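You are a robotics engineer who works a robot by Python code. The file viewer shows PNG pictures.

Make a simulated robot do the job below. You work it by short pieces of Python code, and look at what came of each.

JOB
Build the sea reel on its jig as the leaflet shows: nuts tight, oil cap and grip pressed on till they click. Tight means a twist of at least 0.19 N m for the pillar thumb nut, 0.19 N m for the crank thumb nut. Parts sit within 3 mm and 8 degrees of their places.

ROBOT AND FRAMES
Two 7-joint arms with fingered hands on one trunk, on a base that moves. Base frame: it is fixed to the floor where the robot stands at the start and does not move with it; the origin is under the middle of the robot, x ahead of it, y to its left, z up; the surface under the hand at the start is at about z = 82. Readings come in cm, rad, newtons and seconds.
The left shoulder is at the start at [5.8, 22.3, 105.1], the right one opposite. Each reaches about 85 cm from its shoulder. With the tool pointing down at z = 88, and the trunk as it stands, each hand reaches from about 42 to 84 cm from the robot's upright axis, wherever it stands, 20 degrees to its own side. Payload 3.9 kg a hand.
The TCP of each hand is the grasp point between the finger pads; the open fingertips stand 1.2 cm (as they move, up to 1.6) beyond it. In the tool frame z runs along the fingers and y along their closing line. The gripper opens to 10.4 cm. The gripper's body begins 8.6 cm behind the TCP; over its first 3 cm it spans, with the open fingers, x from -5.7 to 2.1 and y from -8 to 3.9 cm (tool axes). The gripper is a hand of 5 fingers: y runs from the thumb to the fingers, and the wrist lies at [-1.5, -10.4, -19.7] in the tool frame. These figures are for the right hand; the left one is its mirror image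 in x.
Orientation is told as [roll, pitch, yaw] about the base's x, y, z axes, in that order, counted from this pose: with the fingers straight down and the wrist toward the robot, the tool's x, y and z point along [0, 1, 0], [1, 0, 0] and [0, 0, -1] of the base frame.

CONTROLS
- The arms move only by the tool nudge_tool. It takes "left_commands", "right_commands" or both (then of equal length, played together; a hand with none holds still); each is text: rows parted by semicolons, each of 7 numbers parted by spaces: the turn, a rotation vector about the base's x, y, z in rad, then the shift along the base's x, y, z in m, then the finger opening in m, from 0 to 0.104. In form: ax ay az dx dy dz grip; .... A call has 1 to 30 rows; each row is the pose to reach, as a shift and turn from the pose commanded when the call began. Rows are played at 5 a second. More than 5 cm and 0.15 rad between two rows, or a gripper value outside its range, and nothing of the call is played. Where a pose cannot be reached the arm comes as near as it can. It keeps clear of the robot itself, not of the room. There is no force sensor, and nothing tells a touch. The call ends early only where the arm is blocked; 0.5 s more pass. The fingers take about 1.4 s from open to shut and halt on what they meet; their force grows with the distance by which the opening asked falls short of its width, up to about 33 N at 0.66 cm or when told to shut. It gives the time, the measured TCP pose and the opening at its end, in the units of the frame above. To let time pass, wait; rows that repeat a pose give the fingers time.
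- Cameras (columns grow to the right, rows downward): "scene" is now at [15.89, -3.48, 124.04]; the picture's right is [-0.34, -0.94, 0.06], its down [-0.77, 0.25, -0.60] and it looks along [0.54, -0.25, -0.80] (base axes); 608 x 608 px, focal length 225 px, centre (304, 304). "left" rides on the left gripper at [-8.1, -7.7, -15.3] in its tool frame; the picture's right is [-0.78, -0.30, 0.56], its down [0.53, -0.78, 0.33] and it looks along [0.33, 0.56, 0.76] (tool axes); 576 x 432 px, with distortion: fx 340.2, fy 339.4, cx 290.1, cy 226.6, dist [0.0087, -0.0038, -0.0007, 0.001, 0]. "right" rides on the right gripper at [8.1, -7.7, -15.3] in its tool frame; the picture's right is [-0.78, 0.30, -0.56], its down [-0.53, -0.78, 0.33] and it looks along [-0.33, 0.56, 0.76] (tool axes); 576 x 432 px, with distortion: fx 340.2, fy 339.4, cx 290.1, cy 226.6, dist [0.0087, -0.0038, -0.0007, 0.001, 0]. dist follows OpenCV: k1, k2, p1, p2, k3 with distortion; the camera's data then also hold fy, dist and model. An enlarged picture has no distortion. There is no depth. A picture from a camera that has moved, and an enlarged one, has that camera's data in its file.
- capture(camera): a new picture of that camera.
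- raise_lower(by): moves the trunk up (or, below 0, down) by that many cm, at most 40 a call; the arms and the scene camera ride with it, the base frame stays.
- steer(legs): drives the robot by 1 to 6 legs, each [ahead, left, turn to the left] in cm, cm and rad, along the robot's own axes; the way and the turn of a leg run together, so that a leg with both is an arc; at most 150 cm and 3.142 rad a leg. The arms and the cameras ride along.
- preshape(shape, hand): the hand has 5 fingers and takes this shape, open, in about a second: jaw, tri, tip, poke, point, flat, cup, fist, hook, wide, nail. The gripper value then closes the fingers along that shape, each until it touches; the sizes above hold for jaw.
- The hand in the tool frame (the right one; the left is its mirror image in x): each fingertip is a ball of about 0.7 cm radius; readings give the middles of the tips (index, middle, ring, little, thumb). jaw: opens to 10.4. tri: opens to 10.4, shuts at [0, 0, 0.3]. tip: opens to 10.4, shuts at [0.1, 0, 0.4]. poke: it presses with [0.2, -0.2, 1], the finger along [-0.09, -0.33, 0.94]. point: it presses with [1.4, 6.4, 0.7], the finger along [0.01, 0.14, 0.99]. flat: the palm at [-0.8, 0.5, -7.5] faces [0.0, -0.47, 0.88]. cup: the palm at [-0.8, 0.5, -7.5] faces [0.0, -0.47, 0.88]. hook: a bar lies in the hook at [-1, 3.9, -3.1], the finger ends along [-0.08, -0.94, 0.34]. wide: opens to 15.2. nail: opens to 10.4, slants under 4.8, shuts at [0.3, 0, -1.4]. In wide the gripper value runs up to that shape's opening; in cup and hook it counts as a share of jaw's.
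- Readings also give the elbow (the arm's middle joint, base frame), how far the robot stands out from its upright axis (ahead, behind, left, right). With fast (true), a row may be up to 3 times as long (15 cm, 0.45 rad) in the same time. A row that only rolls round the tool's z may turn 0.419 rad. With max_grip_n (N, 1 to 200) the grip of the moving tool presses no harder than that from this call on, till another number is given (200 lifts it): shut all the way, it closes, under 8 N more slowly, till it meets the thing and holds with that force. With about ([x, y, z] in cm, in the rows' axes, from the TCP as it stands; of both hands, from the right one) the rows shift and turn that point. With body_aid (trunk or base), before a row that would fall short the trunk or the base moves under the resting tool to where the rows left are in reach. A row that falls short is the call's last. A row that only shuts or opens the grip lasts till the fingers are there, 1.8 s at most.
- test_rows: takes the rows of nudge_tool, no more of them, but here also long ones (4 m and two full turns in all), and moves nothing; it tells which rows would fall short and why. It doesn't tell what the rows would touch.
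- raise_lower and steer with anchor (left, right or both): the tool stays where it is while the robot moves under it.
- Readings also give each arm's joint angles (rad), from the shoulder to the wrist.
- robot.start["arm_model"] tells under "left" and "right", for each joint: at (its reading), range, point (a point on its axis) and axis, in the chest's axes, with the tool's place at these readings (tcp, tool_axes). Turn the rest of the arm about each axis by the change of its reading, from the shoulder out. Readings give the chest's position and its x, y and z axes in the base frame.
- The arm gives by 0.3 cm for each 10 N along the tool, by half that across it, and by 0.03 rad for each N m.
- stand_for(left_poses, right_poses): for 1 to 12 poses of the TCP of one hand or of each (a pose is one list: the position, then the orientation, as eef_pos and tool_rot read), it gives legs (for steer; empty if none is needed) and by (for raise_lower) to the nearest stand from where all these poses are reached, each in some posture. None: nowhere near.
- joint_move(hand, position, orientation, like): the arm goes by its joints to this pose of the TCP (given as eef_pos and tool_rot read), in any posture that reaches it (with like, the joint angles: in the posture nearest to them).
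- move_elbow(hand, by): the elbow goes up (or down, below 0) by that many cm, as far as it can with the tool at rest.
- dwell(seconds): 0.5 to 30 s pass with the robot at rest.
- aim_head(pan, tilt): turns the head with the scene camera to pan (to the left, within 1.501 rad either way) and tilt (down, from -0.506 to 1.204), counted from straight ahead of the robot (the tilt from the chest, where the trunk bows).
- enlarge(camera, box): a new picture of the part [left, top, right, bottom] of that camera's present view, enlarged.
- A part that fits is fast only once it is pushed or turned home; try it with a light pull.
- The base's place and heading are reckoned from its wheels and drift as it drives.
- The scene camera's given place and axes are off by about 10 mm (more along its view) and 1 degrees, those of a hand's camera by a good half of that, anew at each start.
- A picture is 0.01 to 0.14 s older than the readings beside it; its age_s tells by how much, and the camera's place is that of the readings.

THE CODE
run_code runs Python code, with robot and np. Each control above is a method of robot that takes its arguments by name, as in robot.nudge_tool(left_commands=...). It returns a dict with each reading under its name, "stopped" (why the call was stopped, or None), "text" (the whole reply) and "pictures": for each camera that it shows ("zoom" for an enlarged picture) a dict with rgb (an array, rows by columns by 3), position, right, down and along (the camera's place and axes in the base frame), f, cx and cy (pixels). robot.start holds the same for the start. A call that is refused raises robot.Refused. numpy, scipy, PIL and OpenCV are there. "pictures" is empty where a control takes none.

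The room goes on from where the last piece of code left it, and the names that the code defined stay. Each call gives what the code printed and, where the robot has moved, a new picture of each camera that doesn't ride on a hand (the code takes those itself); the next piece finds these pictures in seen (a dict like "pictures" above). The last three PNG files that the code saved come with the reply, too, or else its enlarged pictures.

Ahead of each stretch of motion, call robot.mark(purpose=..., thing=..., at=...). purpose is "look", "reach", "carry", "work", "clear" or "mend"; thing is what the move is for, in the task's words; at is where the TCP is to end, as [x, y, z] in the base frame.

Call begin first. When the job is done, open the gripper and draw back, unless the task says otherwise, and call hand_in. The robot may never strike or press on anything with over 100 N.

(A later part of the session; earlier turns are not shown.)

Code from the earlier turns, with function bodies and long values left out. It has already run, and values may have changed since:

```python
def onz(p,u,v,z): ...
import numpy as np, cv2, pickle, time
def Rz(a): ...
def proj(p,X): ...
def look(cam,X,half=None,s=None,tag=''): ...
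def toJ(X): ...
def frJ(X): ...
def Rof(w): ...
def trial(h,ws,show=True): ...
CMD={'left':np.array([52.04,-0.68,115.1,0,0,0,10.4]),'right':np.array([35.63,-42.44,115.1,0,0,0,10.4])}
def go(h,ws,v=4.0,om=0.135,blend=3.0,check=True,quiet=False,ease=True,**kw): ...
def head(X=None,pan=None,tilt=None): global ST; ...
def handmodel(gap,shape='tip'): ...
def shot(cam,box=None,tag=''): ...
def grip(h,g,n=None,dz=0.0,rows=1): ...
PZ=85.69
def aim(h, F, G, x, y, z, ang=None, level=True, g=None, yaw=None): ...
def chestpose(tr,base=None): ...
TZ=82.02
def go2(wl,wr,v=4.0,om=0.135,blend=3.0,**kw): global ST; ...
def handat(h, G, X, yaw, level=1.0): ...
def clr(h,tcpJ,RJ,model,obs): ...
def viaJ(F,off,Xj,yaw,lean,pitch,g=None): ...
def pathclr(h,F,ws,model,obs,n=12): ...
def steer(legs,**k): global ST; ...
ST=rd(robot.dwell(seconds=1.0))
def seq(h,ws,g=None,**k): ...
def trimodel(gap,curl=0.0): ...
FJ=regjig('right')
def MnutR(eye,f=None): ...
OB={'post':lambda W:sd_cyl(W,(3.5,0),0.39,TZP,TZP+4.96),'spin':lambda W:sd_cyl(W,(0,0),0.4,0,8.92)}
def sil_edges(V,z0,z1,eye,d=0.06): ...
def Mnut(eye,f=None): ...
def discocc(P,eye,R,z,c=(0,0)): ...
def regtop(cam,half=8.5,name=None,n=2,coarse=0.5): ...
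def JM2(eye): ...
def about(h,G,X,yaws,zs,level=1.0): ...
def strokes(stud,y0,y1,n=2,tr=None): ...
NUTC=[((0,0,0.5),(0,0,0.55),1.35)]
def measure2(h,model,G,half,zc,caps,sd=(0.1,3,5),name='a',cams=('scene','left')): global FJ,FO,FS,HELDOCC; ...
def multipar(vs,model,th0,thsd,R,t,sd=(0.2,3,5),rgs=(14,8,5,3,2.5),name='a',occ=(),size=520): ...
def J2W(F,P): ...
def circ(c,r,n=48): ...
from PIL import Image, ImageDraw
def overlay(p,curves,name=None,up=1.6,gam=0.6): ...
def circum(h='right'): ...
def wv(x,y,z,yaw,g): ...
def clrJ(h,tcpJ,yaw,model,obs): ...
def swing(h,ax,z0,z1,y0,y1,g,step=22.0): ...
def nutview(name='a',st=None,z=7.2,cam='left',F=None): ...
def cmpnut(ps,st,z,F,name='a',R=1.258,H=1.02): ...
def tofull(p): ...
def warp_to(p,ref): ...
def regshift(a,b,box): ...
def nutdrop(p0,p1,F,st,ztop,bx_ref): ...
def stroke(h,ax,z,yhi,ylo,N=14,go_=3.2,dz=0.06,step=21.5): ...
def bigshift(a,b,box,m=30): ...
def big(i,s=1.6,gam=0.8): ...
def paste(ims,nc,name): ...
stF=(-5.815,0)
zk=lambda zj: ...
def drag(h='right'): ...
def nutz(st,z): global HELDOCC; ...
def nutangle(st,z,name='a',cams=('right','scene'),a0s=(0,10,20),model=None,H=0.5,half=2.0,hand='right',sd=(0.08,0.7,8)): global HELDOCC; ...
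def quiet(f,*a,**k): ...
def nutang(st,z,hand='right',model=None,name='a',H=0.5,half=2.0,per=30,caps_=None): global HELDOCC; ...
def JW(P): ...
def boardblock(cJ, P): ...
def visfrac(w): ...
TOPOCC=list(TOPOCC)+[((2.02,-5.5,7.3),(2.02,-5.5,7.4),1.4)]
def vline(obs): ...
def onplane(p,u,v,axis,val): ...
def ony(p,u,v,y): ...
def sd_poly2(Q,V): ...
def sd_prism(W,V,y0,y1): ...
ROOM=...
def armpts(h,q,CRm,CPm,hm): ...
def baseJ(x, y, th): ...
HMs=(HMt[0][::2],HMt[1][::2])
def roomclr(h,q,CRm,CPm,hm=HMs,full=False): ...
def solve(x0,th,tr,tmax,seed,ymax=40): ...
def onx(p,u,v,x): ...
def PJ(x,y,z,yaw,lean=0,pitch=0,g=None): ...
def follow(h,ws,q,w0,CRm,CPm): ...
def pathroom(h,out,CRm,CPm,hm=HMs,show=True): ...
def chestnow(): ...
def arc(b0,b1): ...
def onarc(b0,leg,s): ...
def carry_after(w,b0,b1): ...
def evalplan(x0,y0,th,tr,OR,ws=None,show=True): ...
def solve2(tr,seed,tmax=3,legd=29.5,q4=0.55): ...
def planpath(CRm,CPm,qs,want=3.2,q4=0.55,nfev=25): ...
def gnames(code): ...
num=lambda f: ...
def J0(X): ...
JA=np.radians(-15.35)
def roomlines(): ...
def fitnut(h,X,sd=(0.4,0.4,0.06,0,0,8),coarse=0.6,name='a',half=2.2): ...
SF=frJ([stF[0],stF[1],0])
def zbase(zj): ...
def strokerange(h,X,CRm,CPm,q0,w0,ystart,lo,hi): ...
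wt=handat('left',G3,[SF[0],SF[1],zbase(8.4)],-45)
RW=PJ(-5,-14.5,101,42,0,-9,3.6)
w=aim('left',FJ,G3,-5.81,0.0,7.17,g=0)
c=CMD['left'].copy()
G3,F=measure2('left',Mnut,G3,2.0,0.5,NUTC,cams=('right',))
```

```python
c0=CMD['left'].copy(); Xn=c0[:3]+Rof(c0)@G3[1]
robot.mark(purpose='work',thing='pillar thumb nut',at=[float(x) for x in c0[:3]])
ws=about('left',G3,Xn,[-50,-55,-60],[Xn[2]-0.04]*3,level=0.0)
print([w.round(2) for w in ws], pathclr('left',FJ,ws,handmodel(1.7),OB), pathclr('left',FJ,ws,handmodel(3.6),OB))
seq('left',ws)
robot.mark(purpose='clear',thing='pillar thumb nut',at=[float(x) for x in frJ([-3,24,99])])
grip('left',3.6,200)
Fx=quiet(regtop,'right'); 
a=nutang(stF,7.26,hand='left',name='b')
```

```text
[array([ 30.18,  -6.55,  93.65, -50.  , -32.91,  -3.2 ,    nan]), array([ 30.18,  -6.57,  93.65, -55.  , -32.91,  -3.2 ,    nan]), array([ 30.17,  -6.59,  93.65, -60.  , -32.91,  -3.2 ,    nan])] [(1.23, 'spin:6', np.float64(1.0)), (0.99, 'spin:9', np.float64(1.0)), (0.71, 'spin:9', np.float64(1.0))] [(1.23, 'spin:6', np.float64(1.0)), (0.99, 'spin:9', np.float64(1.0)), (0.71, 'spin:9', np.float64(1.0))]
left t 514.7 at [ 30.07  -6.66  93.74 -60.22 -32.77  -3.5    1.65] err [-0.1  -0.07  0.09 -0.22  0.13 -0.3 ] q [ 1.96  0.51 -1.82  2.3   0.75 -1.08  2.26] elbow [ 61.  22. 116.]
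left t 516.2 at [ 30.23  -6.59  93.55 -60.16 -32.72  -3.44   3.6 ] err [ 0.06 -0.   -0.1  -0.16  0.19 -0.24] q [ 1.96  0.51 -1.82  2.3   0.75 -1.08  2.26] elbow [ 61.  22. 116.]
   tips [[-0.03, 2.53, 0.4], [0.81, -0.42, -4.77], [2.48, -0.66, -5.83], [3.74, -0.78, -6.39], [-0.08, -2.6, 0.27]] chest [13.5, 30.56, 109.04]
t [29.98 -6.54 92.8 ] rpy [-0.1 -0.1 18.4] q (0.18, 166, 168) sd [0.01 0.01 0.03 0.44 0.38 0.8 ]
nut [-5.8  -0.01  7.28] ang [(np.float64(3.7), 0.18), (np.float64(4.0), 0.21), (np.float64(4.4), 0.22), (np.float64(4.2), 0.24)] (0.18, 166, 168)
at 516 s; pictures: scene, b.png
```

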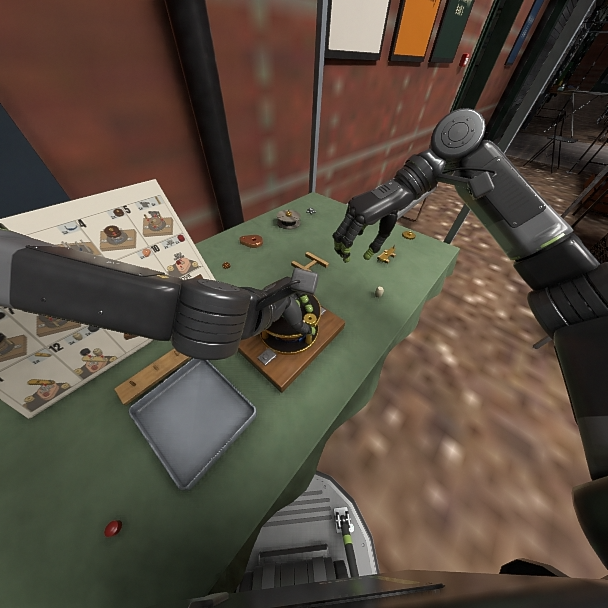

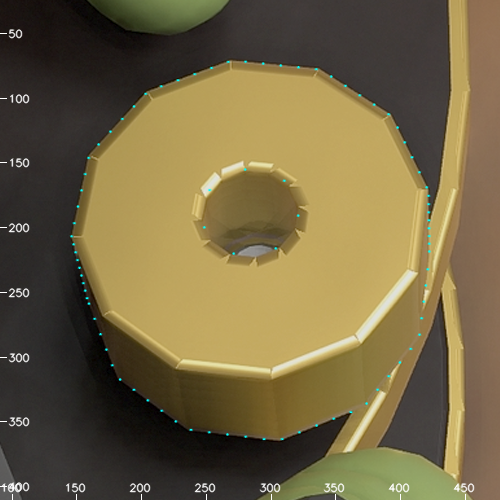

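```python
CRn,CPn=chestnow()
LW2=PJ(13,26,100,-115,0,-5,2.5)
cl=CMD['left'].copy(); wl=[cl+np.r_[0,0,7,0,0,0,0],PJ(3,12,103,-85,-18,-4,3),LW2]
ol=follow('left',wl,np.array(ST['left_joint angles']),cl,CRn,CPn); pathroom('left',ol,CRn,CPn); qL=ol[-1][1]
WL_,rL,_,_,_=armpts('left',qL,CRn,CPn,HMs)
AXF=frJ([-5.8,0,0])[:2]
wr=[RW,PJ(-6,-6,101,80,0,-3,3.4),wv(AXF[0],AXF[1],98.5,115,3.4),wv(AXF[0],AXF[1],93.7,120,3.4)]
o=follow('right',wr,np.array(ST['right_joint angles']),CMD['right'],CRn,CPn); qq=o[-1][1]; w0=wr[-1]; print(all(x[2] for x in o),qq.round(2))
HT=trimodel(3.3); HTs=(HT[0][::2],HT[1][::2])
for y in range(120,-151,-30):
    w=wv(AXF[0],AXF[1],93.6,y,3.3); o=follow('right',[w],qq,w0,CRn,CPn); qq=o[-1][1]; w0=w
    W_,r_,nm_,_,_=armpts('right',qq,CRn,CPn,HTs); dd=np.linalg.norm(W_[:,None]-WL_[None],axis=2)-r_[:,None]-rL[None]
    print(y,o[-1][2],qq.round(2),'elbow',toJ(W_[6]).round(0),'to left arm',dd.min().round(1),clr('right',np.array([-5.8,0,7.7]),Rz(-JA)@Rof(w),HT,OB))
print(trial('right',wr+[wv(AXF[0],AXF[1],93.6,y,3.3) for y in (60,0,-60,-130)],show=False)[1])
```

```text
ok True end q [ 2.22  1.52 -1.73  2.2   2.   -1.14 -0.28]
    board (14.0, 'upper', [-5.0, 0.0, 95.0])
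    prop (14.7, 'upper', [-5.0, 0.0, 95.0])
    foot (20.9, 'hand', [13.0, 26.0, 100.0])
    wall (35.1, 'upper', [-1.0, 6.0, 102.0])
    poleN (12.0, 'upper', [13.0, 26.0, 100.0])
    poleF (27.1, 'upper', [8.0, 19.0, 102.0])
    table (14.0, 'hand', [-5.0, 0.0, 95.0])
True [ 1.68  0.3  -1.39  1.42  2.16 -1.97 -1.82]
120 True [ 1.67  0.3  -1.39  1.42  2.16 -1.97 -1.82] elbow [-26. -15. 108.] to left arm 22.0 [(2.95, 'spin:4'), (5.74, 'post:14')]
90 True [ 1.66  0.45 -1.37  1.54  2.18 -1.68 -1.42] elbow [-30. -17. 108.] to left arm 22.0 [(3.01, 'spin:13'), (4.41, 'post:13')]
60 True [ 1.66  0.62 -1.38  1.74  2.1  -1.36 -0.97] elbow [-36. -19. 108.] to left arm 23.2 [(2.76, 'spin:13'), (3.52, 'post:12')]
30 True [ 1.72  0.75 -1.45  1.96  1.87 -1.08 -0.38] elbow [-40. -20. 110.] to left arm 23.8 [(2.2, 'spin:7'), (3.3, 'post:12')]
0 True [ 1.82  0.79 -1.55  2.16  1.47 -1.01  0.4 ] elbow [-41. -20. 112.] to left arm 23.9 [(1.41, 'spin:7'), (4.35, 'post:8')]
-30 True [ 1.88  0.7  -1.59  2.27  1.16 -1.26  1.16] elbow [-39. -19. 113.] to left arm 22.8 [(1.46, 'spin:1'), (4.4, 'post:2')]
-60 True [ 1.91  0.52 -1.61  2.26  1.13 -1.63  1.75] elbow [-33. -18. 115.] to left arm 17.3 [(2.36, 'spin:1'), (5.27, 'post:2')]
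-90 True [ 1.91  0.34 -1.61  2.12  1.27 -1.92  2.25] elbow [-28. -15. 115.] to left arm 14.3 [(3.63, 'spin:0'), (6.96, 'post:2')]
-120 True [ 2.01  0.2  -1.73  1.92  1.57 -1.98  2.71] elbow [-24. -12. 118.] to left arm 15.1 [(4.49, 'spin:3'), (7.65, 'post:5')]
-150 True [ 2.29  0.03 -2.08  1.7   2.06 -1.73  2.97] elbow [-23.  -6. 126.] to left arm 13.2 [(2.89, 'spin:4'), (5.86, 'post:5')]
right hand would fall short: row 26, 27, 28 (row 26: the arm would meet the other arm; short by 0.0 cm and 0.07 rad; the last pose is in reach with the trunk moved by -5.0 cm; with body_aid the robot looks for a place from which the rows are in reach)
at 516 s; pictures: scene
```

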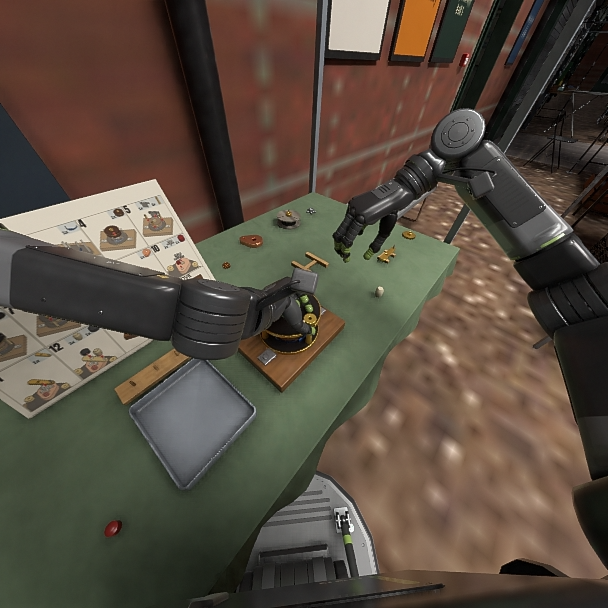

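```python
go('left',wl)
h='right'
wr=[PJ(-6,-7,101,80,0,-3,3.6),wv(AXF[0],AXF[1],98.5,106,3.6),wv(AXF[0],AXF[1],96.0,110,3.6)]
print(trial('right',wr+[wv(AXF[0],AXF[1],93.6,y,3.3) for y in (110,60,0,-60,-100,0,110)],show=False)[1])
robot.mark(purpose='reach',thing='pillar thumb nut',at=[float(AXF[0]),float(AXF[1]),93.7])
go(h,wr)
FJ=regtop('right')
a=nutang(stF,7.27)
wg=viaJ(FJ,(0,-0.03,0.88),(-5.8,0,7.27),110,0,0,3.4); print(wg)
```

```text
left t 518.9 at [  54.95   13.57   99.94 -115.22   -0.06   -5.04    2.42] err [ 0.13 -0.01 -0.06 -0.22 -0.06 -0.04] q [ 2.13  1.52 -1.67  2.2   2.   -1.13 -0.29] elbow [ 64.  53. 110.]
   tips [[-0.15, 1.98, 0.44], [0.88, -0.4, -4.8], [2.52, -0.64, -5.45], [3.64, -0.8, -6.24], [0.03, -2.11, 0.34]] chest [13.49, 30.81, 109.43]
every row is in reach
right t 521.8 at [ 29.68  -6.41  96.09 109.95  -0.11   0.     3.66] err [-0.13  0.1   0.09 -0.05 -0.11  0.  ] q [ 1.75  0.35 -1.43  1.44  2.26 -1.87 -1.69] elbow [  5. -16. 111.]
   tips [[0.85, 2.47, 0.42], [-0.86, 2.52, 0.35], [-2.55, -0.75, -5.52], [-3.62, -0.74, -6.22], [-0.03, -2.59, 0.33]] chest [13.6, 30.78, 109.04]
t [35.49 -8.04 85.73] rpy [  0.1  -0.1 -15.4] q (0.39, 262, 329) sd [0.01 0.02 0.02 0.1  0.09 0.25]
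t [29.92 -6.59 92.99] rpy [ 0.1 -0.2 18.2] q (0.18, 135, 135) sd [0.01 0.02 0.03 0.44 0.42 0.98]
nut [-5.75 -0.08  7.27] ang [(np.float64(3.6), 0.18), (np.float64(4.1), 0.22), (np.float64(4.5), 0.23), (np.float64(5.6), 0.23)] (0.18, 135, 135)
[ 29.937  -6.569  93.882 110.      0.      0.      3.4  ]
at 522 s; pictures: scene, a.png
```

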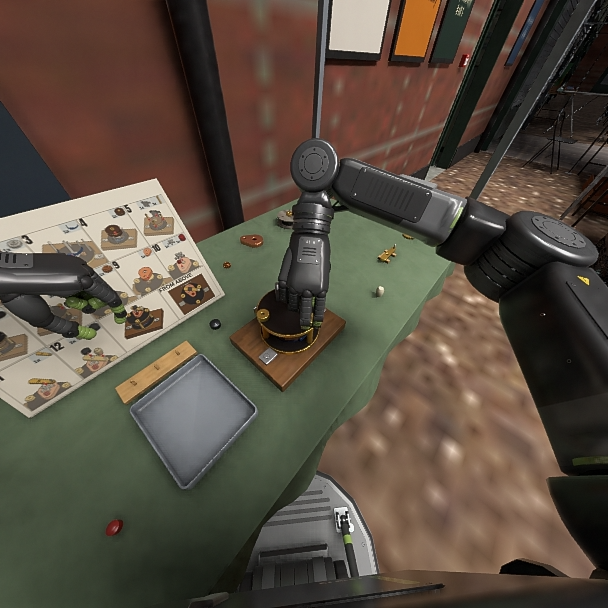

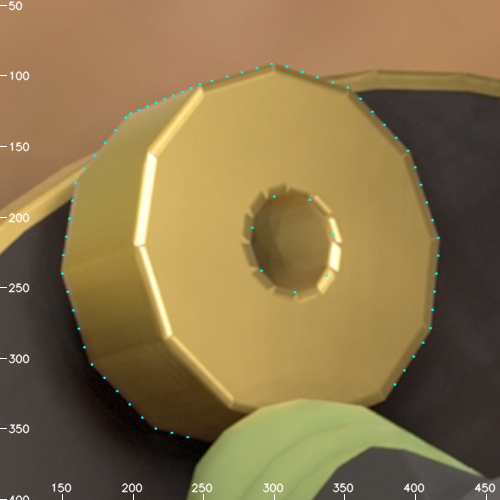

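```python
AXF=(29.97,-6.63); z=93.8
robot.mark(purpose='work',thing='pillar thumb nut',at=[AXF[0],AXF[1],z])
seq(h,[wv(*AXF,94.9,110,3.4),wv(*AXF,94.1,110,3.3),wv(*AXF,z,110,3.3),wv(*AXF,z,110,0),wv(*AXF,z,110,0)],max_grip_n=14)
print(circum(),drag())
seq(h,[wv(*AXF,z-0.08,102,0)]+swing(h,AXF,z-0.1,z-0.18,102,-100,0,step=21))
print(circum(),drag())
a=nutang(stF,7.22)
```

```text
right t 524.4 at [ 29.84  -6.56  93.97 109.84  -0.11   0.     1.9 ] err [-0.13  0.07  0.17 -0.16 -0.11  0.  ] q [ 1.71  0.35 -1.44  1.44  2.22 -1.85 -1.71] elbow [  5. -16. 109.]
(array([-0.121, -0.085]), np.float64(1.7576297733280097), np.float64(0.32)) (-0.03, array([-0.13,  0.07,  0.17]))
right t 527.1 at [  29.95   -6.51   93.71 -100.15   -0.11   -0.23    1.8 ] err [-0.02  0.12  0.09 -0.15 -0.11 -0.23] q [ 2.16  0.25 -1.85  2.05  1.49 -1.74  2.44] elbow [  6. -12. 123.]
(array([0.018, 0.017]), np.float64(1.7377681292518212), np.float64(0.31000000000000005)) (0.07, array([-0.02,  0.12,  0.09]))
t [29.92 -6.63 92.88] rpy [-0.  -0.  -8.9] q (0.15, 97, 97) sd [0.02 0.02 0.03 0.44 0.42 1.06]
nut [-5.75 -0.06  7.22] ang [(np.float64(6.6), 0.15), (np.float64(7.0), 0.18), (np.float64(7.5), 0.18), (np.float64(8.3), 0.24)] (0.15, 97, 97)
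at 527 s; pictures: scene, a.png
```

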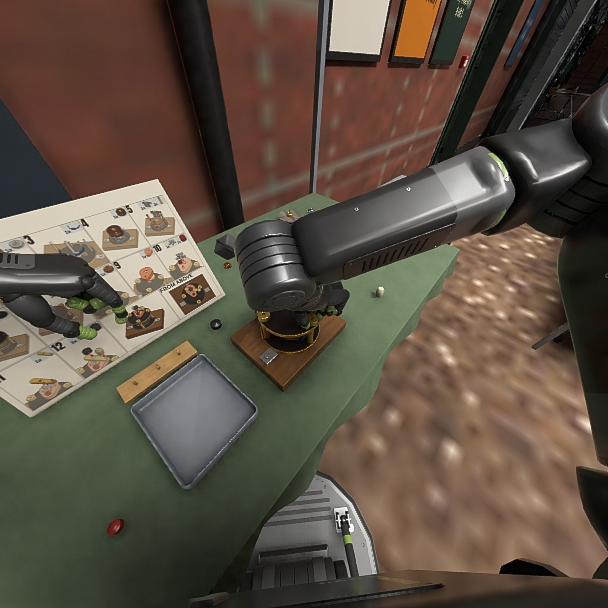

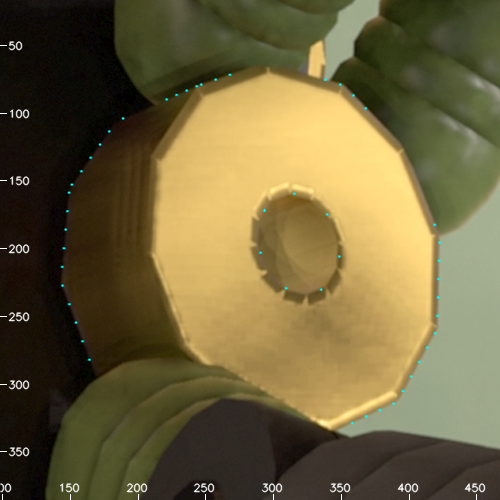

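```python
def stroke(h,ax,z,yhi,ylo,N=14,go_=3.2,dz=0.07,step=21.5):
    c=CMD[h].copy()
    w1=c.copy(); w1[6]=go_
    W=[w1]+swing(h,ax,c[2],z,c[3],yhi,go_,step=23.5)
    W+=[wv(ax[0],ax[1],z,yhi,0)]*2+swing(h,ax,z,z-dz,yhi,ylo,0,step=step)
    return seq(h,W,max_grip_n=N)
zn=7.22; A=[a]; tot=218
for k in range(5):
    stroke(h,AXF,93.78-(7.27-zn),110,-100); zn-=0.057
    a=nutang(stF,zn); d=(a-A[-1]+8)%30-8; A.append(a); tot+=210-d
    print(k,'lag',round(d,1),'total',round(tot),drag(),round(circum()[1],2))
    if abs(drag()[0])>0.4 or d>12: break
```

```text
right t 534.0 at [  29.91   -6.5    93.71 -100.04    0.06    0.      1.63] err [-0.06  0.13  0.05 -0.04  0.06  0.  ] q [ 2.25  0.22 -1.92  2.06  1.55 -1.64  2.45] elbow [  6. -11. 125.]
t [29.89 -6.61 92.8 ] rpy [-0.1  0.2 -3.5] q (0.17, 82, 83) sd [0.02 0.02 0.03 0.46 0.44 1.21]
nut [-5.74 -0.03  7.17] ang [(np.float64(11.9), 0.17), (np.float64(11.1), 0.22), (np.float64(11.5), 0.22), (np.float64(14.3), 0.43)] (0.17, 82, 83)
0 lag 5.3 total 423 (-0.1, array([-0.06,  0.13,  0.05])) 1.7
right t 541.0 at [ 29.95  -6.52  93.66 -99.92  -0.23  -0.29   1.56] err [-0.02  0.11  0.06  0.08 -0.23 -0.29] q [ 2.24  0.22 -1.92  2.05  1.54 -1.65  2.44] elbow [  6. -11. 125.]
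t [29.89 -6.66 92.82] rpy [-0.2 -0.  -7.5] q (0.22, 85, 85) sd [0.02 0.02 0.03 0.45 0.43 1.12]
nut [-5.75 -0.08  7.11] ang [(np.float64(8.0), 0.22), (np.float64(7.6), 0.23), (np.float64(10.4), 0.47), (np.float64(24.7), 0.77)] (0.22, 85, 85)
1 lag -4.0 total 637 (0.07, array([-0.02,  0.11,  0.06])) 1.71
right t 548.4 at [ 29.9   -6.51  93.63 -99.81  -0.34  -0.17   1.66] err [-0.07  0.12  0.08  0.19 -0.34 -0.17] q [ 2.23  0.22 -1.92  2.05  1.54 -1.65  2.44] elbow [  6. -11. 125.]
t [29.94 -6.64 92.74] rpy [-0.2  0.1 -7.4] q (0.24, 72, 72) sd [0.02 0.02 0.03 0.45 0.44 1.28]
nut [-5.74 -0.04  7.05] ang [(np.float64(8.0), 0.24), (np.float64(7.0), 0.25), (np.float64(7.6), 0.25), (np.float64(8.6), 0.25)] (0.24, 72, 72)
2 lag -0.0 total 847 (0.22, array([-0.07,  0.12,  0.08])) 1.67
right t 555.5 at [ 29.85  -6.6   93.46 -99.69   0.     0.     1.63] err [-0.12  0.03 -0.03  0.31  0.    0.  ] q [ 2.24  0.22 -1.92  2.06  1.53 -1.64  2.45] elbow [  6. -11. 125.]
t [29.92 -6.63 92.67] rpy [-0.3  0.1 -7.2] q (0.18, 108, 110) sd [0.02 0.02 0.03 0.43 0.43 1.01]
nut [-5.75 -0.1   7.  ] ang [(np.float64(8.3), 0.18), (np.float64(9.4), 0.2), (np.float64(8.8), 0.22), (np.float64(9.1), 0.23)] (0.18, 108, 110)
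3 lag 0.3 total 1056 (0.17, array([-0.12,  0.03, -0.03])) 1.76
right t 562.4 at [ 29.85  -6.63  93.34 -99.98  -0.23  -0.11   1.6 ] err [-0.12  0.   -0.09  0.02 -0.23 -0.11] q [ 2.23  0.22 -1.92  2.05  1.53 -1.65  2.44] elbow [  6. -11. 125.]
t [29.82 -6.64 92.47] rpy [-0.2  0.  -6.9] q (0.19, 107, 107) sd [0.02 0.02 0.03 0.44 0.42 0.96]
nut [-5.75 -0.08  6.93] ang [(np.float64(8.6), 0.19), (np.float64(8.5), 0.21), (np.float64(9.2), 0.26), (np.float64(9.8), 0.37)] (0.19, 107, 107)
4 lag 0.4 total 1266 (-0.05, array([-0.12,  0.  , -0.09])) 1.75
at 562 s; pictures: scene, a.png
```

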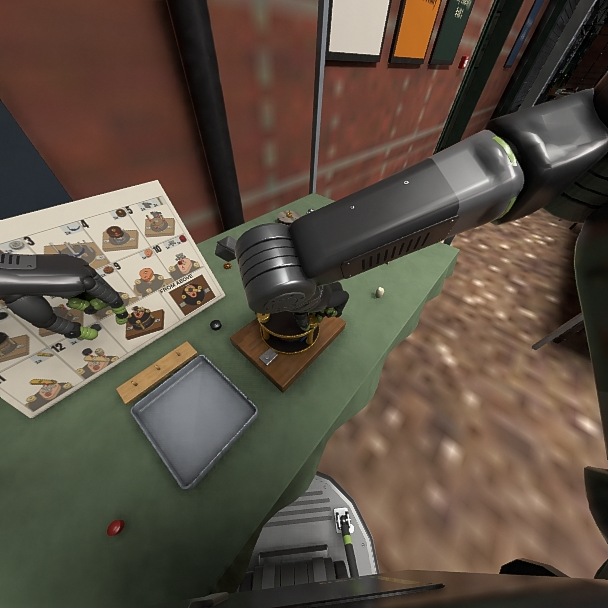

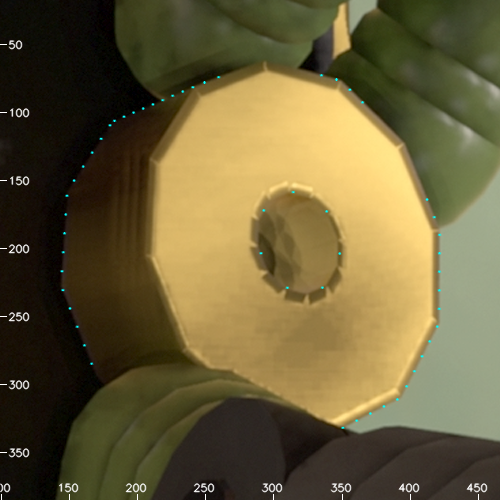

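```python
z=93.45
stroke(h,AXF,z+0.02,110,-100,dz=0.04); zn=6.875
a=nutang(stF,zn); d=(a-A[-1]+8)%30-8; A.append(a); tot+=210-d; print('lag',round(d,1),tot,drag())
if abs(drag()[0])<0.4 and d<10:
    c=CMD[h].copy(); w1=c.copy(); w1[6]=3.2
    seq(h,[w1]+swing(h,AXF,c[2],z,c[3],60,3.2,step=23.5)+[wv(*AXF,z,60,0)]*2,max_grip_n=18)
    y=60
    for k in range(3):
        seq(h,swing(h,AXF,z,z,y,y-50,0,step=17)); y-=50
        a=nutang(stF,6.86); d=(a-A[-1]+50+8)%30-8; A.append(a)
        print('  lag',round(d,1),round(circum()[1],2),drag())
        if d>14 or abs(drag()[0])>0.45: break
```

```text
right t 569.4 at [ 29.88  -6.62  93.34 -99.98  -0.34  -0.17   0.85] err [-0.09  0.01 -0.09  0.02 -0.34 -0.17] q [ 2.23  0.22 -1.92  2.05  1.54 -1.65  2.44] elbow [  6. -11. 125.]
t [29.8  -6.7  92.47] rpy [-0.2  0.2  2.5] q (0.15, 46, 47) sd [0.02 0.02 0.04 0.48 0.46 1.8 ]
nut [-5.75 -0.07  6.89] ang [(np.float64(18.0), 0.15), (np.float64(17.4), 0.22), (np.float64(19.3), 0.3), (np.float64(16.3), 0.34)] (0.15, 46, 47)
lag 9.3 1466.6476953560464 (0.02, array([-0.09,  0.01, -0.09]))
right t 574.3 at [29.83 -6.44 93.52 60.1  -0.23 -0.52  1.45] err [-0.14  0.19  0.07  0.1  -0.23 -0.52] q [ 1.75  0.63 -1.52  1.74  2.18 -1.28 -1.03] elbow [ -5. -17. 111.]
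right t 575.4 at [29.88 -6.42 93.44 10.31 -0.17 -0.34  1.38] err [-0.09  0.21 -0.01  0.31 -0.17 -0.34] q [ 1.96  0.78 -1.72  2.1   1.68 -0.86  0.11] elbow [-10. -16. 115.]
t [29.98 -6.67 92.48] rpy [-0.4 -0.5 -9.4] q (0.26, 71, 71) sd [0.02 0.02 0.03 0.44 0.46 1.42]
nut [-5.8  -0.11  6.91] ang [(np.float64(6.2), 0.26), (np.float64(6.9), 0.28), (np.float64(5.5), 0.35), (np.float64(8.8), 0.42)] (0.26, 71, 71)
  lag 8.3 1.7 (-0.3, array([-0.09,  0.21, -0.01]))
right t 576.5 at [ 30.08  -6.41  93.57 -39.13  -0.11  -0.29   1.49] err [ 0.11  0.22  0.12  0.87 -0.11 -0.29] q [ 2.09  0.63 -1.78  2.29  1.17 -1.23  1.44] elbow [ -6. -15. 118.]
t [29.98 -6.72 92.56] rpy [-0.4 -0.1 -5. ] q (0.26, 64, 64) sd [0.01 0.03 0.03 0.45 0.47 1.51]
nut [-5.78 -0.1   6.91] ang [(np.float64(10.8), 0.26), (np.float64(11.5), 0.31), (np.float64(10.2), 0.4), (np.float64(13.9), 0.48)] (0.26, 64, 64)
  lag -5.4 1.65 (-0.36, array([0.11, 0.22, 0.12]))
right t 577.6 at [ 30.58  -6.84  93.66 -89.55   0.57  -0.8    0.95] err [ 0.61 -0.21  0.21  0.45  0.57 -0.8 ] q [ 2.09  0.31 -1.78  2.12  1.35 -1.74  2.29] elbow [  4. -14. 121.]
t [29.9  -6.62 92.59] rpy [-0.3 -0.1 -9. ] q (0.2, 31, 31) sd [0.03 0.02 0.05 0.5  0.5  1.82]
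nut [-5.76 -0.1   6.87] ang [(np.float64(6.7), 0.2), (np.float64(5.3), 0.21), (np.float64(7.9), 0.21), (np.float64(5.9), 0.22)] (0.2, 31, 31)
  lag 15.9 3.67 (1.13, array([ 0.61, -0.21,  0.21]))
at 578 s; pictures: scene, a.png
```

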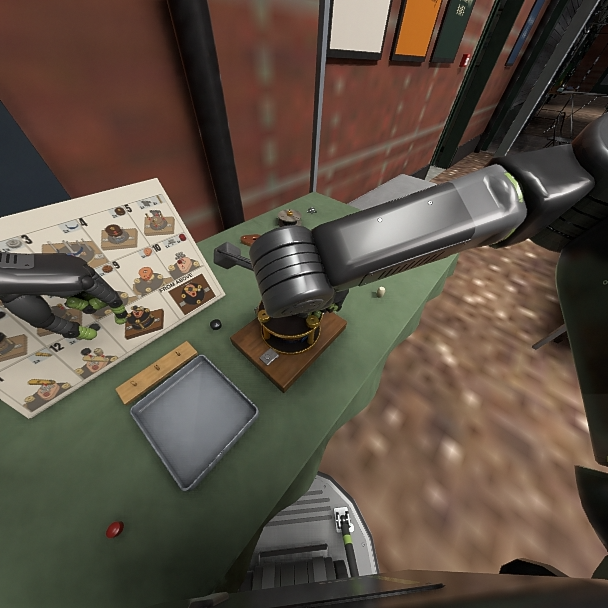

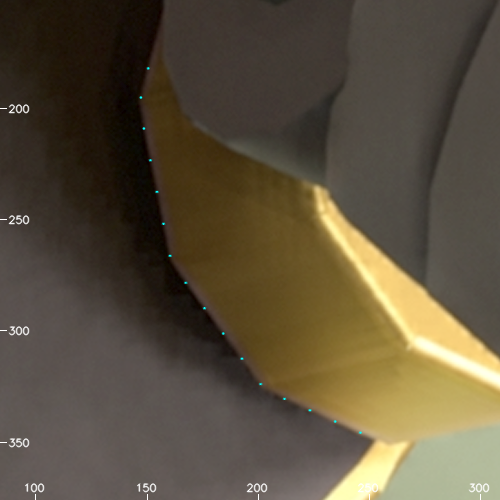

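```python
c=CMD[h].copy(); w1=c.copy(); w1[6]=3.4
seq(h,[w1]+swing(h,AXF,c[2],z,c[3],-20,3.4,step=23.5),max_grip_n=200)
a0=nutang(stF,6.86,name='b')
seq(h,[wv(*AXF,z,-20,0)]*2+swing(h,AXF,z,z,-20,-62,0,step=21.1))
print(circum(),drag())
a1=nutang(stF,6.86); print('moved',a1-a0)
```

```text
right t 579.8 at [ 29.89  -6.53  93.59 -19.77  -0.4   -0.23   3.39] err [-0.08  0.1   0.14  0.23 -0.4  -0.23] q [ 2.08  0.73 -1.81  2.25  1.27 -1.    0.99] elbow [ -9. -15. 117.]
t [29.96 -6.54 92.63] rpy [-0.4 -0.4 -8.5] q (0.18, 168, 168) sd [0.01 0.02 0.02 0.4  0.39 0.85]
nut [-5.77 -0.09  6.9 ] ang [(np.float64(7.1), 0.18), (np.float64(6.3), 0.22), (np.float64(6.6), 0.24), (np.float64(6.7), 0.24)] (0.18, 168, 168)
right t 581.9 at [ 29.71  -6.6   93.4  -61.65  -0.11  -0.23   1.27] err [-0.26  0.03 -0.05  0.35 -0.11 -0.23] q [ 2.12  0.48 -1.81  2.26  1.21 -1.47  1.86] elbow [ -1. -15. 120.]
(array([0.027, 0.11 ]), np.float64(1.5665741216285056), np.float64(0.2366666666666667)) (-0.75, array([-0.26,  0.03, -0.05]))
t [29.84 -6.82 92.47] rpy [-0.3 -0.4 -8.8] q (0.27, 54, 54) sd [0.01 0.03 0.04 0.48 0.47 1.78]
nut [-5.78 -0.12  6.89] ang [(np.float64(7.0), 0.27), (np.float64(4.8), 0.32), (np.float64(7.8), 0.47), (np.float64(9.8), 0.5)] (0.27, 54, 54)
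moved -0.14597469336485336
at 582 s; pictures: scene, b.png, a.png
```

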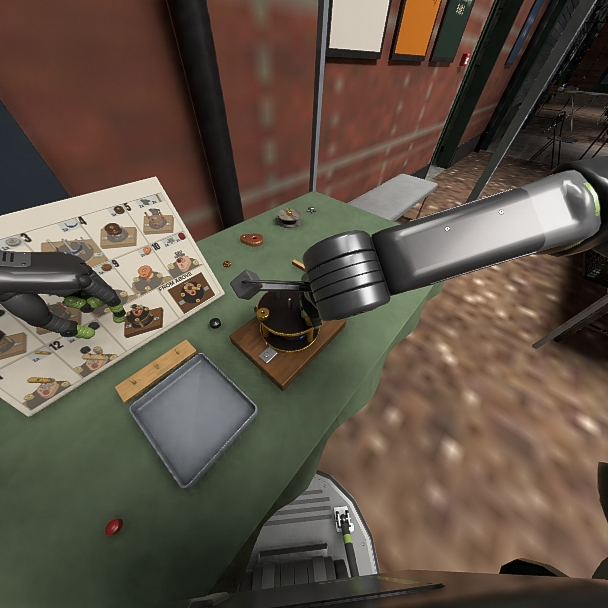

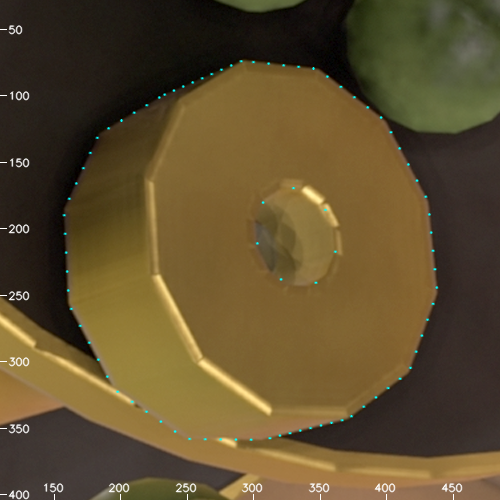

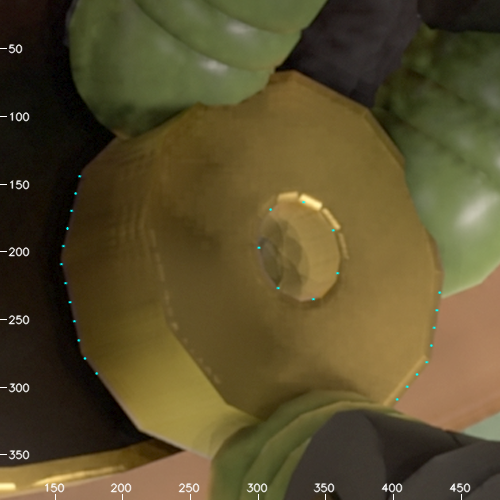

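```python
TOPOCC=list(TOPOCC)+[((-5.8,0,7.3),(-5.8,0,7.4),1.4)]; STUDS_FREE=[]
b0=np.array(ST['robot x, y, heading']); b1=baseJ(-33.5,-9,14); leg=arc(b0,b1); print(leg)
CRn,CPn=chestnow(); qL=np.array(ST['left_joint angles'])
ROOM['poleN']=lambda W:np.hypot(W[:,0]+14,W[:,1]-75.2)-2.0
ROOM['poleR']=lambda W:np.hypot(W[:,0]+13.4,W[:,1]+75.6)-2.5
wr=[wv(*AXF,101,-60,3.6),PJ(-5,-12,103,-45,0,0,3.6)]
o=follow('right',wr,np.array(ST['right_joint angles']),CMD['right'],CRn,CPn); qR=o[-1][1]
for s in np.linspace(0,1,9):
    b=onarc(b0,leg,s); cp=chestpose(3.2,b); o=roomclr('left',qL,*cp,full=True); o2=roomclr('right',qR,*cp,full=True)
    print(toJ([b[0],b[1],0]).round(0),'L',toJ(o[1]).round(0),o[0]['poleN'],o[0]['board'],'R',toJ(o2[1]).round(0),o2[0]['poleR'])
```

```text
[  9.406 -41.586   1.004]
[-32.  32.   0.] L [ 12.  26. 100.] (13.7, 'upper') (15.3, 'hand') R [ -6. -12. 103.] (54.9, 'upper')
[-34.  27.   0.] L [ 10.  27. 100.] (9.7, 'upper') (17.1, 'hand') R [ -3. -13. 103.] (48.0, 'upper')
[-36.  22.   0.] L [  8.  28. 100.] (4.8, 'upper') (18.7, 'hand') R [  0. -14. 103.] (41.2, 'upper')
[-37.  17.   0.] L [  6.  28. 100.] (1.5, 'upper') (20.5, 'hand') R [  3. -14. 103.] (34.8, 'upper')
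[-38.  12.   0.] L [  4.  28. 100.] (3.1, 'upper') (22.3, 'hand') R [  6. -14. 103.] (29.2, 'upper')
[-38.   6.   0.] L [  1.  28. 100.] (8.3, 'upper') (24.2, 'hand') R [  9. -14. 103.] (24.8, 'upper')
[-37.   1.   0.] L [ -1.  27. 100.] (14.9, 'upper') (26.2, 'hand') R [ 12. -13. 103.] (22.2, 'upper')
[-36.  -4.   0.] L [ -3.  27. 100.] (21.9, 'upper') (28.1, 'hand') R [ 15. -12. 103.] (21.8, 'upper')
[-33.  -9.   0.] L [ -5.  26. 100.] (29.0, 'upper') (29.9, 'hand') R [ 18. -10. 103.] (23.8, 'upper')
at 582 s; pictures: none, as the robot has not moved
```

```python
bm=baseJ(-37,8,-32); leg1=arc(b0,bm); leg2=arc(bm,b1); print(leg1,leg2)
for bb,lg in ((b0,leg1),(bm,leg2)):
  for s in np.linspace(0,1,6)[1:]:
    b=onarc(bb,lg,s); cp=chestpose(3.2,b); o=roomclr('left',qL,*cp,full=True); o2=roomclr('right',qR,*cp,full=True)
    print(toJ([b[0],b[1],0]).round(0),'L',toJ(o[1]).round(0),o[0]['poleN'],o[0]['board'],'R',toJ(o2[1]).round(0),o2[0]['poleR'])
```

```text
[ 10.712 -21.912   0.202] [  6.284 -16.688   0.803]
[-33.  27.   0.] L [ 11.  23. 100.] (14.6, 'upper') (16.4, 'hand') R [ -5. -16. 103.] (50.1, 'upper')
[-35.  22.   0.] L [ 10.  20. 100.] (15.3, 'upper') (17.3, 'hand') R [ -5. -19. 103.] (45.3, 'upper')
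[-36.  18.   0.] L [  9.  17. 100.] (15.5, 'upper') (18.0, 'hand') R [ -4. -23. 103.] (40.5, 'upper')
[-36.  13.   0.] L [  8.  14. 100.] (16.5, 'upper') (18.7, 'hand') R [ -3. -26. 103.] (35.7, 'upper')
[-37.   8.   0.] L [  8.  11. 100.] (18.2, 'upper') (19.2, 'hand') R [ -2. -30. 103.] (30.8, 'upper')
[-37.   4.   0.] L [  6.  15. 100.] (14.0, 'upper') (20.3, 'hand') R [  3. -27. 103.] (23.8, 'upper')
[-37.   1.   0.] L [  4.  18. 100.] (13.3, 'upper') (22.0, 'hand') R [  8. -24. 103.] (18.7, 'upper')
[-37.  -3.   0.] L [  2.  21. 100.] (16.3, 'upper') (24.2, 'hand') R [ 12. -20. 103.] (16.8, 'upper')
[-35.  -6.   0.] L [ -1.  24. 100.] (22.0, 'upper') (26.9, 'hand') R [ 15. -15. 103.] (18.7, 'upper')
[-34.  -9.   0.] L [ -5.  26. 100.] (29.0, 'upper') (29.9, 'hand') R [ 18. -10. 103.] (23.8, 'upper')
at 582 s; pictures: none, as the robot has not moved
```

```python
robot.mark(purpose='clear',thing='pillar thumb nut',at=[float(x) for x in wr[-1][:3]])
grip(h,3.6,200)
go(h,wr)
robot.mark(purpose='reach',thing='pinion',at=[float(x) for x in frJ([32.6,-5.2,84])])
steer([[float(x) for x in leg1],[float(x) for x in leg2]])
head(frJ([6,-3,PZ+3]))
FS=regtop('scene',name='a',coarse=2.0)
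```

```text
right t 583.4 at [ 29.74  -6.63  93.44 -61.65  -0.29  -0.11   3.77] err [-0.23  0.   -0.01  0.35 -0.29 -0.11] q [ 2.12  0.48 -1.81  2.25  1.21 -1.47  1.86] elbow [ -1. -14. 121.]
   tips [[0.88, 2.49, 0.36], [-0.94, 2.45, 0.37], [-2.53, -0.68, -5.72], [-3.63, -0.77, -6.28], [-0.13, -2.66, 0.23]] chest [13.57, 30.73, 108.86]
right t 585.1 at [ 27.28 -18.01 103.01 -44.63  -0.17   0.17   3.76] err [-0.12  0.29  0.01  0.37 -0.17  0.17] q [ 2.16  0.8  -1.68  1.97  1.43 -1.28  0.98] elbow [-11. -14. 120.]
   tips [[0.88, 2.49, 0.36], [-0.94, 2.45, 0.37], [-2.5, -0.69, -5.5], [-3.67, -0.77, -6.24], [-0.13, -2.66, 0.23]] chest [13.58, 30.77, 109.28]
base [12.93  31.13  -1.026] [ 0.92  -7.    -0.018]
left t 589.1 at [ 38.23  18.65  99.97 -57.24  -0.06  -4.93   2.4 ] err [ 0.12 -0.41 -0.03  0.01 -0.06  0.07] q [ 2.21  1.52 -1.73  2.2   2.01 -1.14 -0.29] elbow [ 10.  47. 110.]
right t 589.1 at [ 50.45 -21.26 103.02  13.24  -0.23   0.     3.76] err [ 0.   -0.13  0.02  0.48 -0.23  0.  ] q [ 2.16  0.8  -1.68  1.97  1.43 -1.28  0.98] elbow [ 27. -52. 119.]
time_s: 589.1
left_eef_pos: [38.23, 18.65, 99.97]
left_tool_rot: [-0.001, -0.086, -0.999]
left_finger_gap: 2.4
left_shape: tip
left_fingertips: [[-0.02, 2.03, 0.42], [0.86, -0.43, -4.72], [2.52, -0.64, -5.45], [3.64, -0.8, -6.24], [0.03, -2.11, 0.34]]
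left_joint angles: [2.211, 1.518, -1.731, 2.199, 2.007, -1.136, -0.288]
left_elbow: [10.17, 47.19, 110.19]
right_eef_pos: [50.45, -21.26, 103.02]
ri
t [35.91 -7.29 85.58] rpy [ -0.2  -0.4 -14.8] q (0.5, 691, 692) sd [0.02 0.01 0.04 0.09 0.09 0.11]
at 590 s; pictures: scene, a.png
```

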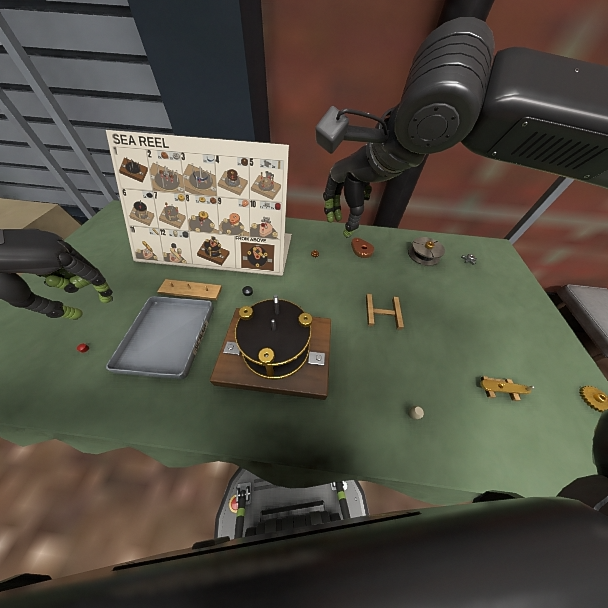

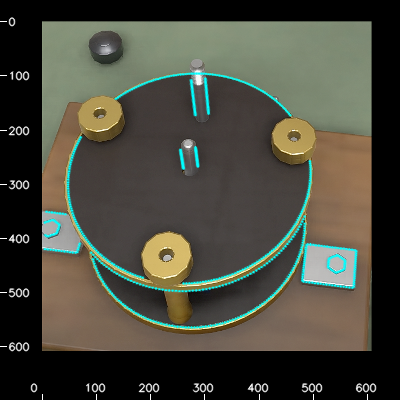

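```python
JC=np.array([35.77,-7.32]); JA=np.radians(-14.75)
FS=regtop('scene'); FR=regtop('right') if False else None
ps=shot('scene')
for nm,uv,zz in [('gear',(595,398),0.8),('pinion',(315,254),0.8),('cover',(363,246),1.6),('star',(470,258),0.8),('crank',(499,385),2),('grip',(417,411),2),('black',(248,290),1),('red',(83,348),1),('edge',(560,335),0),('edge',(600,388),0)]:
    print(nm,toJ(onz(ps,uv[0],uv[1],TZ+zz)).round(1),onz(ps,uv[0],uv[1],TZ+zz).round(1))
XP=onz(ps,315,254,TZ+0.8)
pp1=look('right',XP,half=2); pp2=look('scene',XP,half=2); pg=shot('scene',[506,345,608,447])
W=Image.new('RGB',(1800,600))
for k,(p_,s_) in enumerate(((pp1,75),(pp2,38))):
    u,v=proj(p_,XP)[:2]; W.paste(Image.fromarray(p_['rgb']).crop((int(u-s_),int(v-s_),int(u+s_),int(v+s_))).resize((600,600),Image.LANCZOS),(600*k,0))
W.paste(Image.fromarray(pg['rgb']).resize((600,600)),(1200,0)); W.save('a.png')
```

```text
t [35.91 -7.28 85.59] rpy [ -0.1  -0.4 -14.7] q (0.51, 713, 715) sd [0.02 0.01 0.03 0.09 0.09 0.09]
gear [ -1.5 -63.9  82.8] [ 18.  -68.8  82.8]
pinion [32.4 -5.4 82.8] [ 65.7 -20.7  82.8]
cover [ 37.5 -19.7  83.6] [ 67.  -35.9  83.6]
star [ 38.2 -52.6  82.8] [ 59.3 -67.9  82.8]
crank [ -1.8 -44.5  84. ] [ 22.7 -49.8  84. ]
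grip [ -8.7 -27.3  84. ] [ 20.4 -31.5  84. ]
black [15.6 10.4 83. ] [53.5 -1.2 83. ]
red [-4.7 39.6 83. ] [41.3 32.2 83. ]
edge [ 13.5 -66.3  82. ] [ 32.  -74.9  82. ]
edge [  1.1 -67.4  82. ] [ 19.7 -72.8  82. ]
at 590 s; pictures: a.png
```

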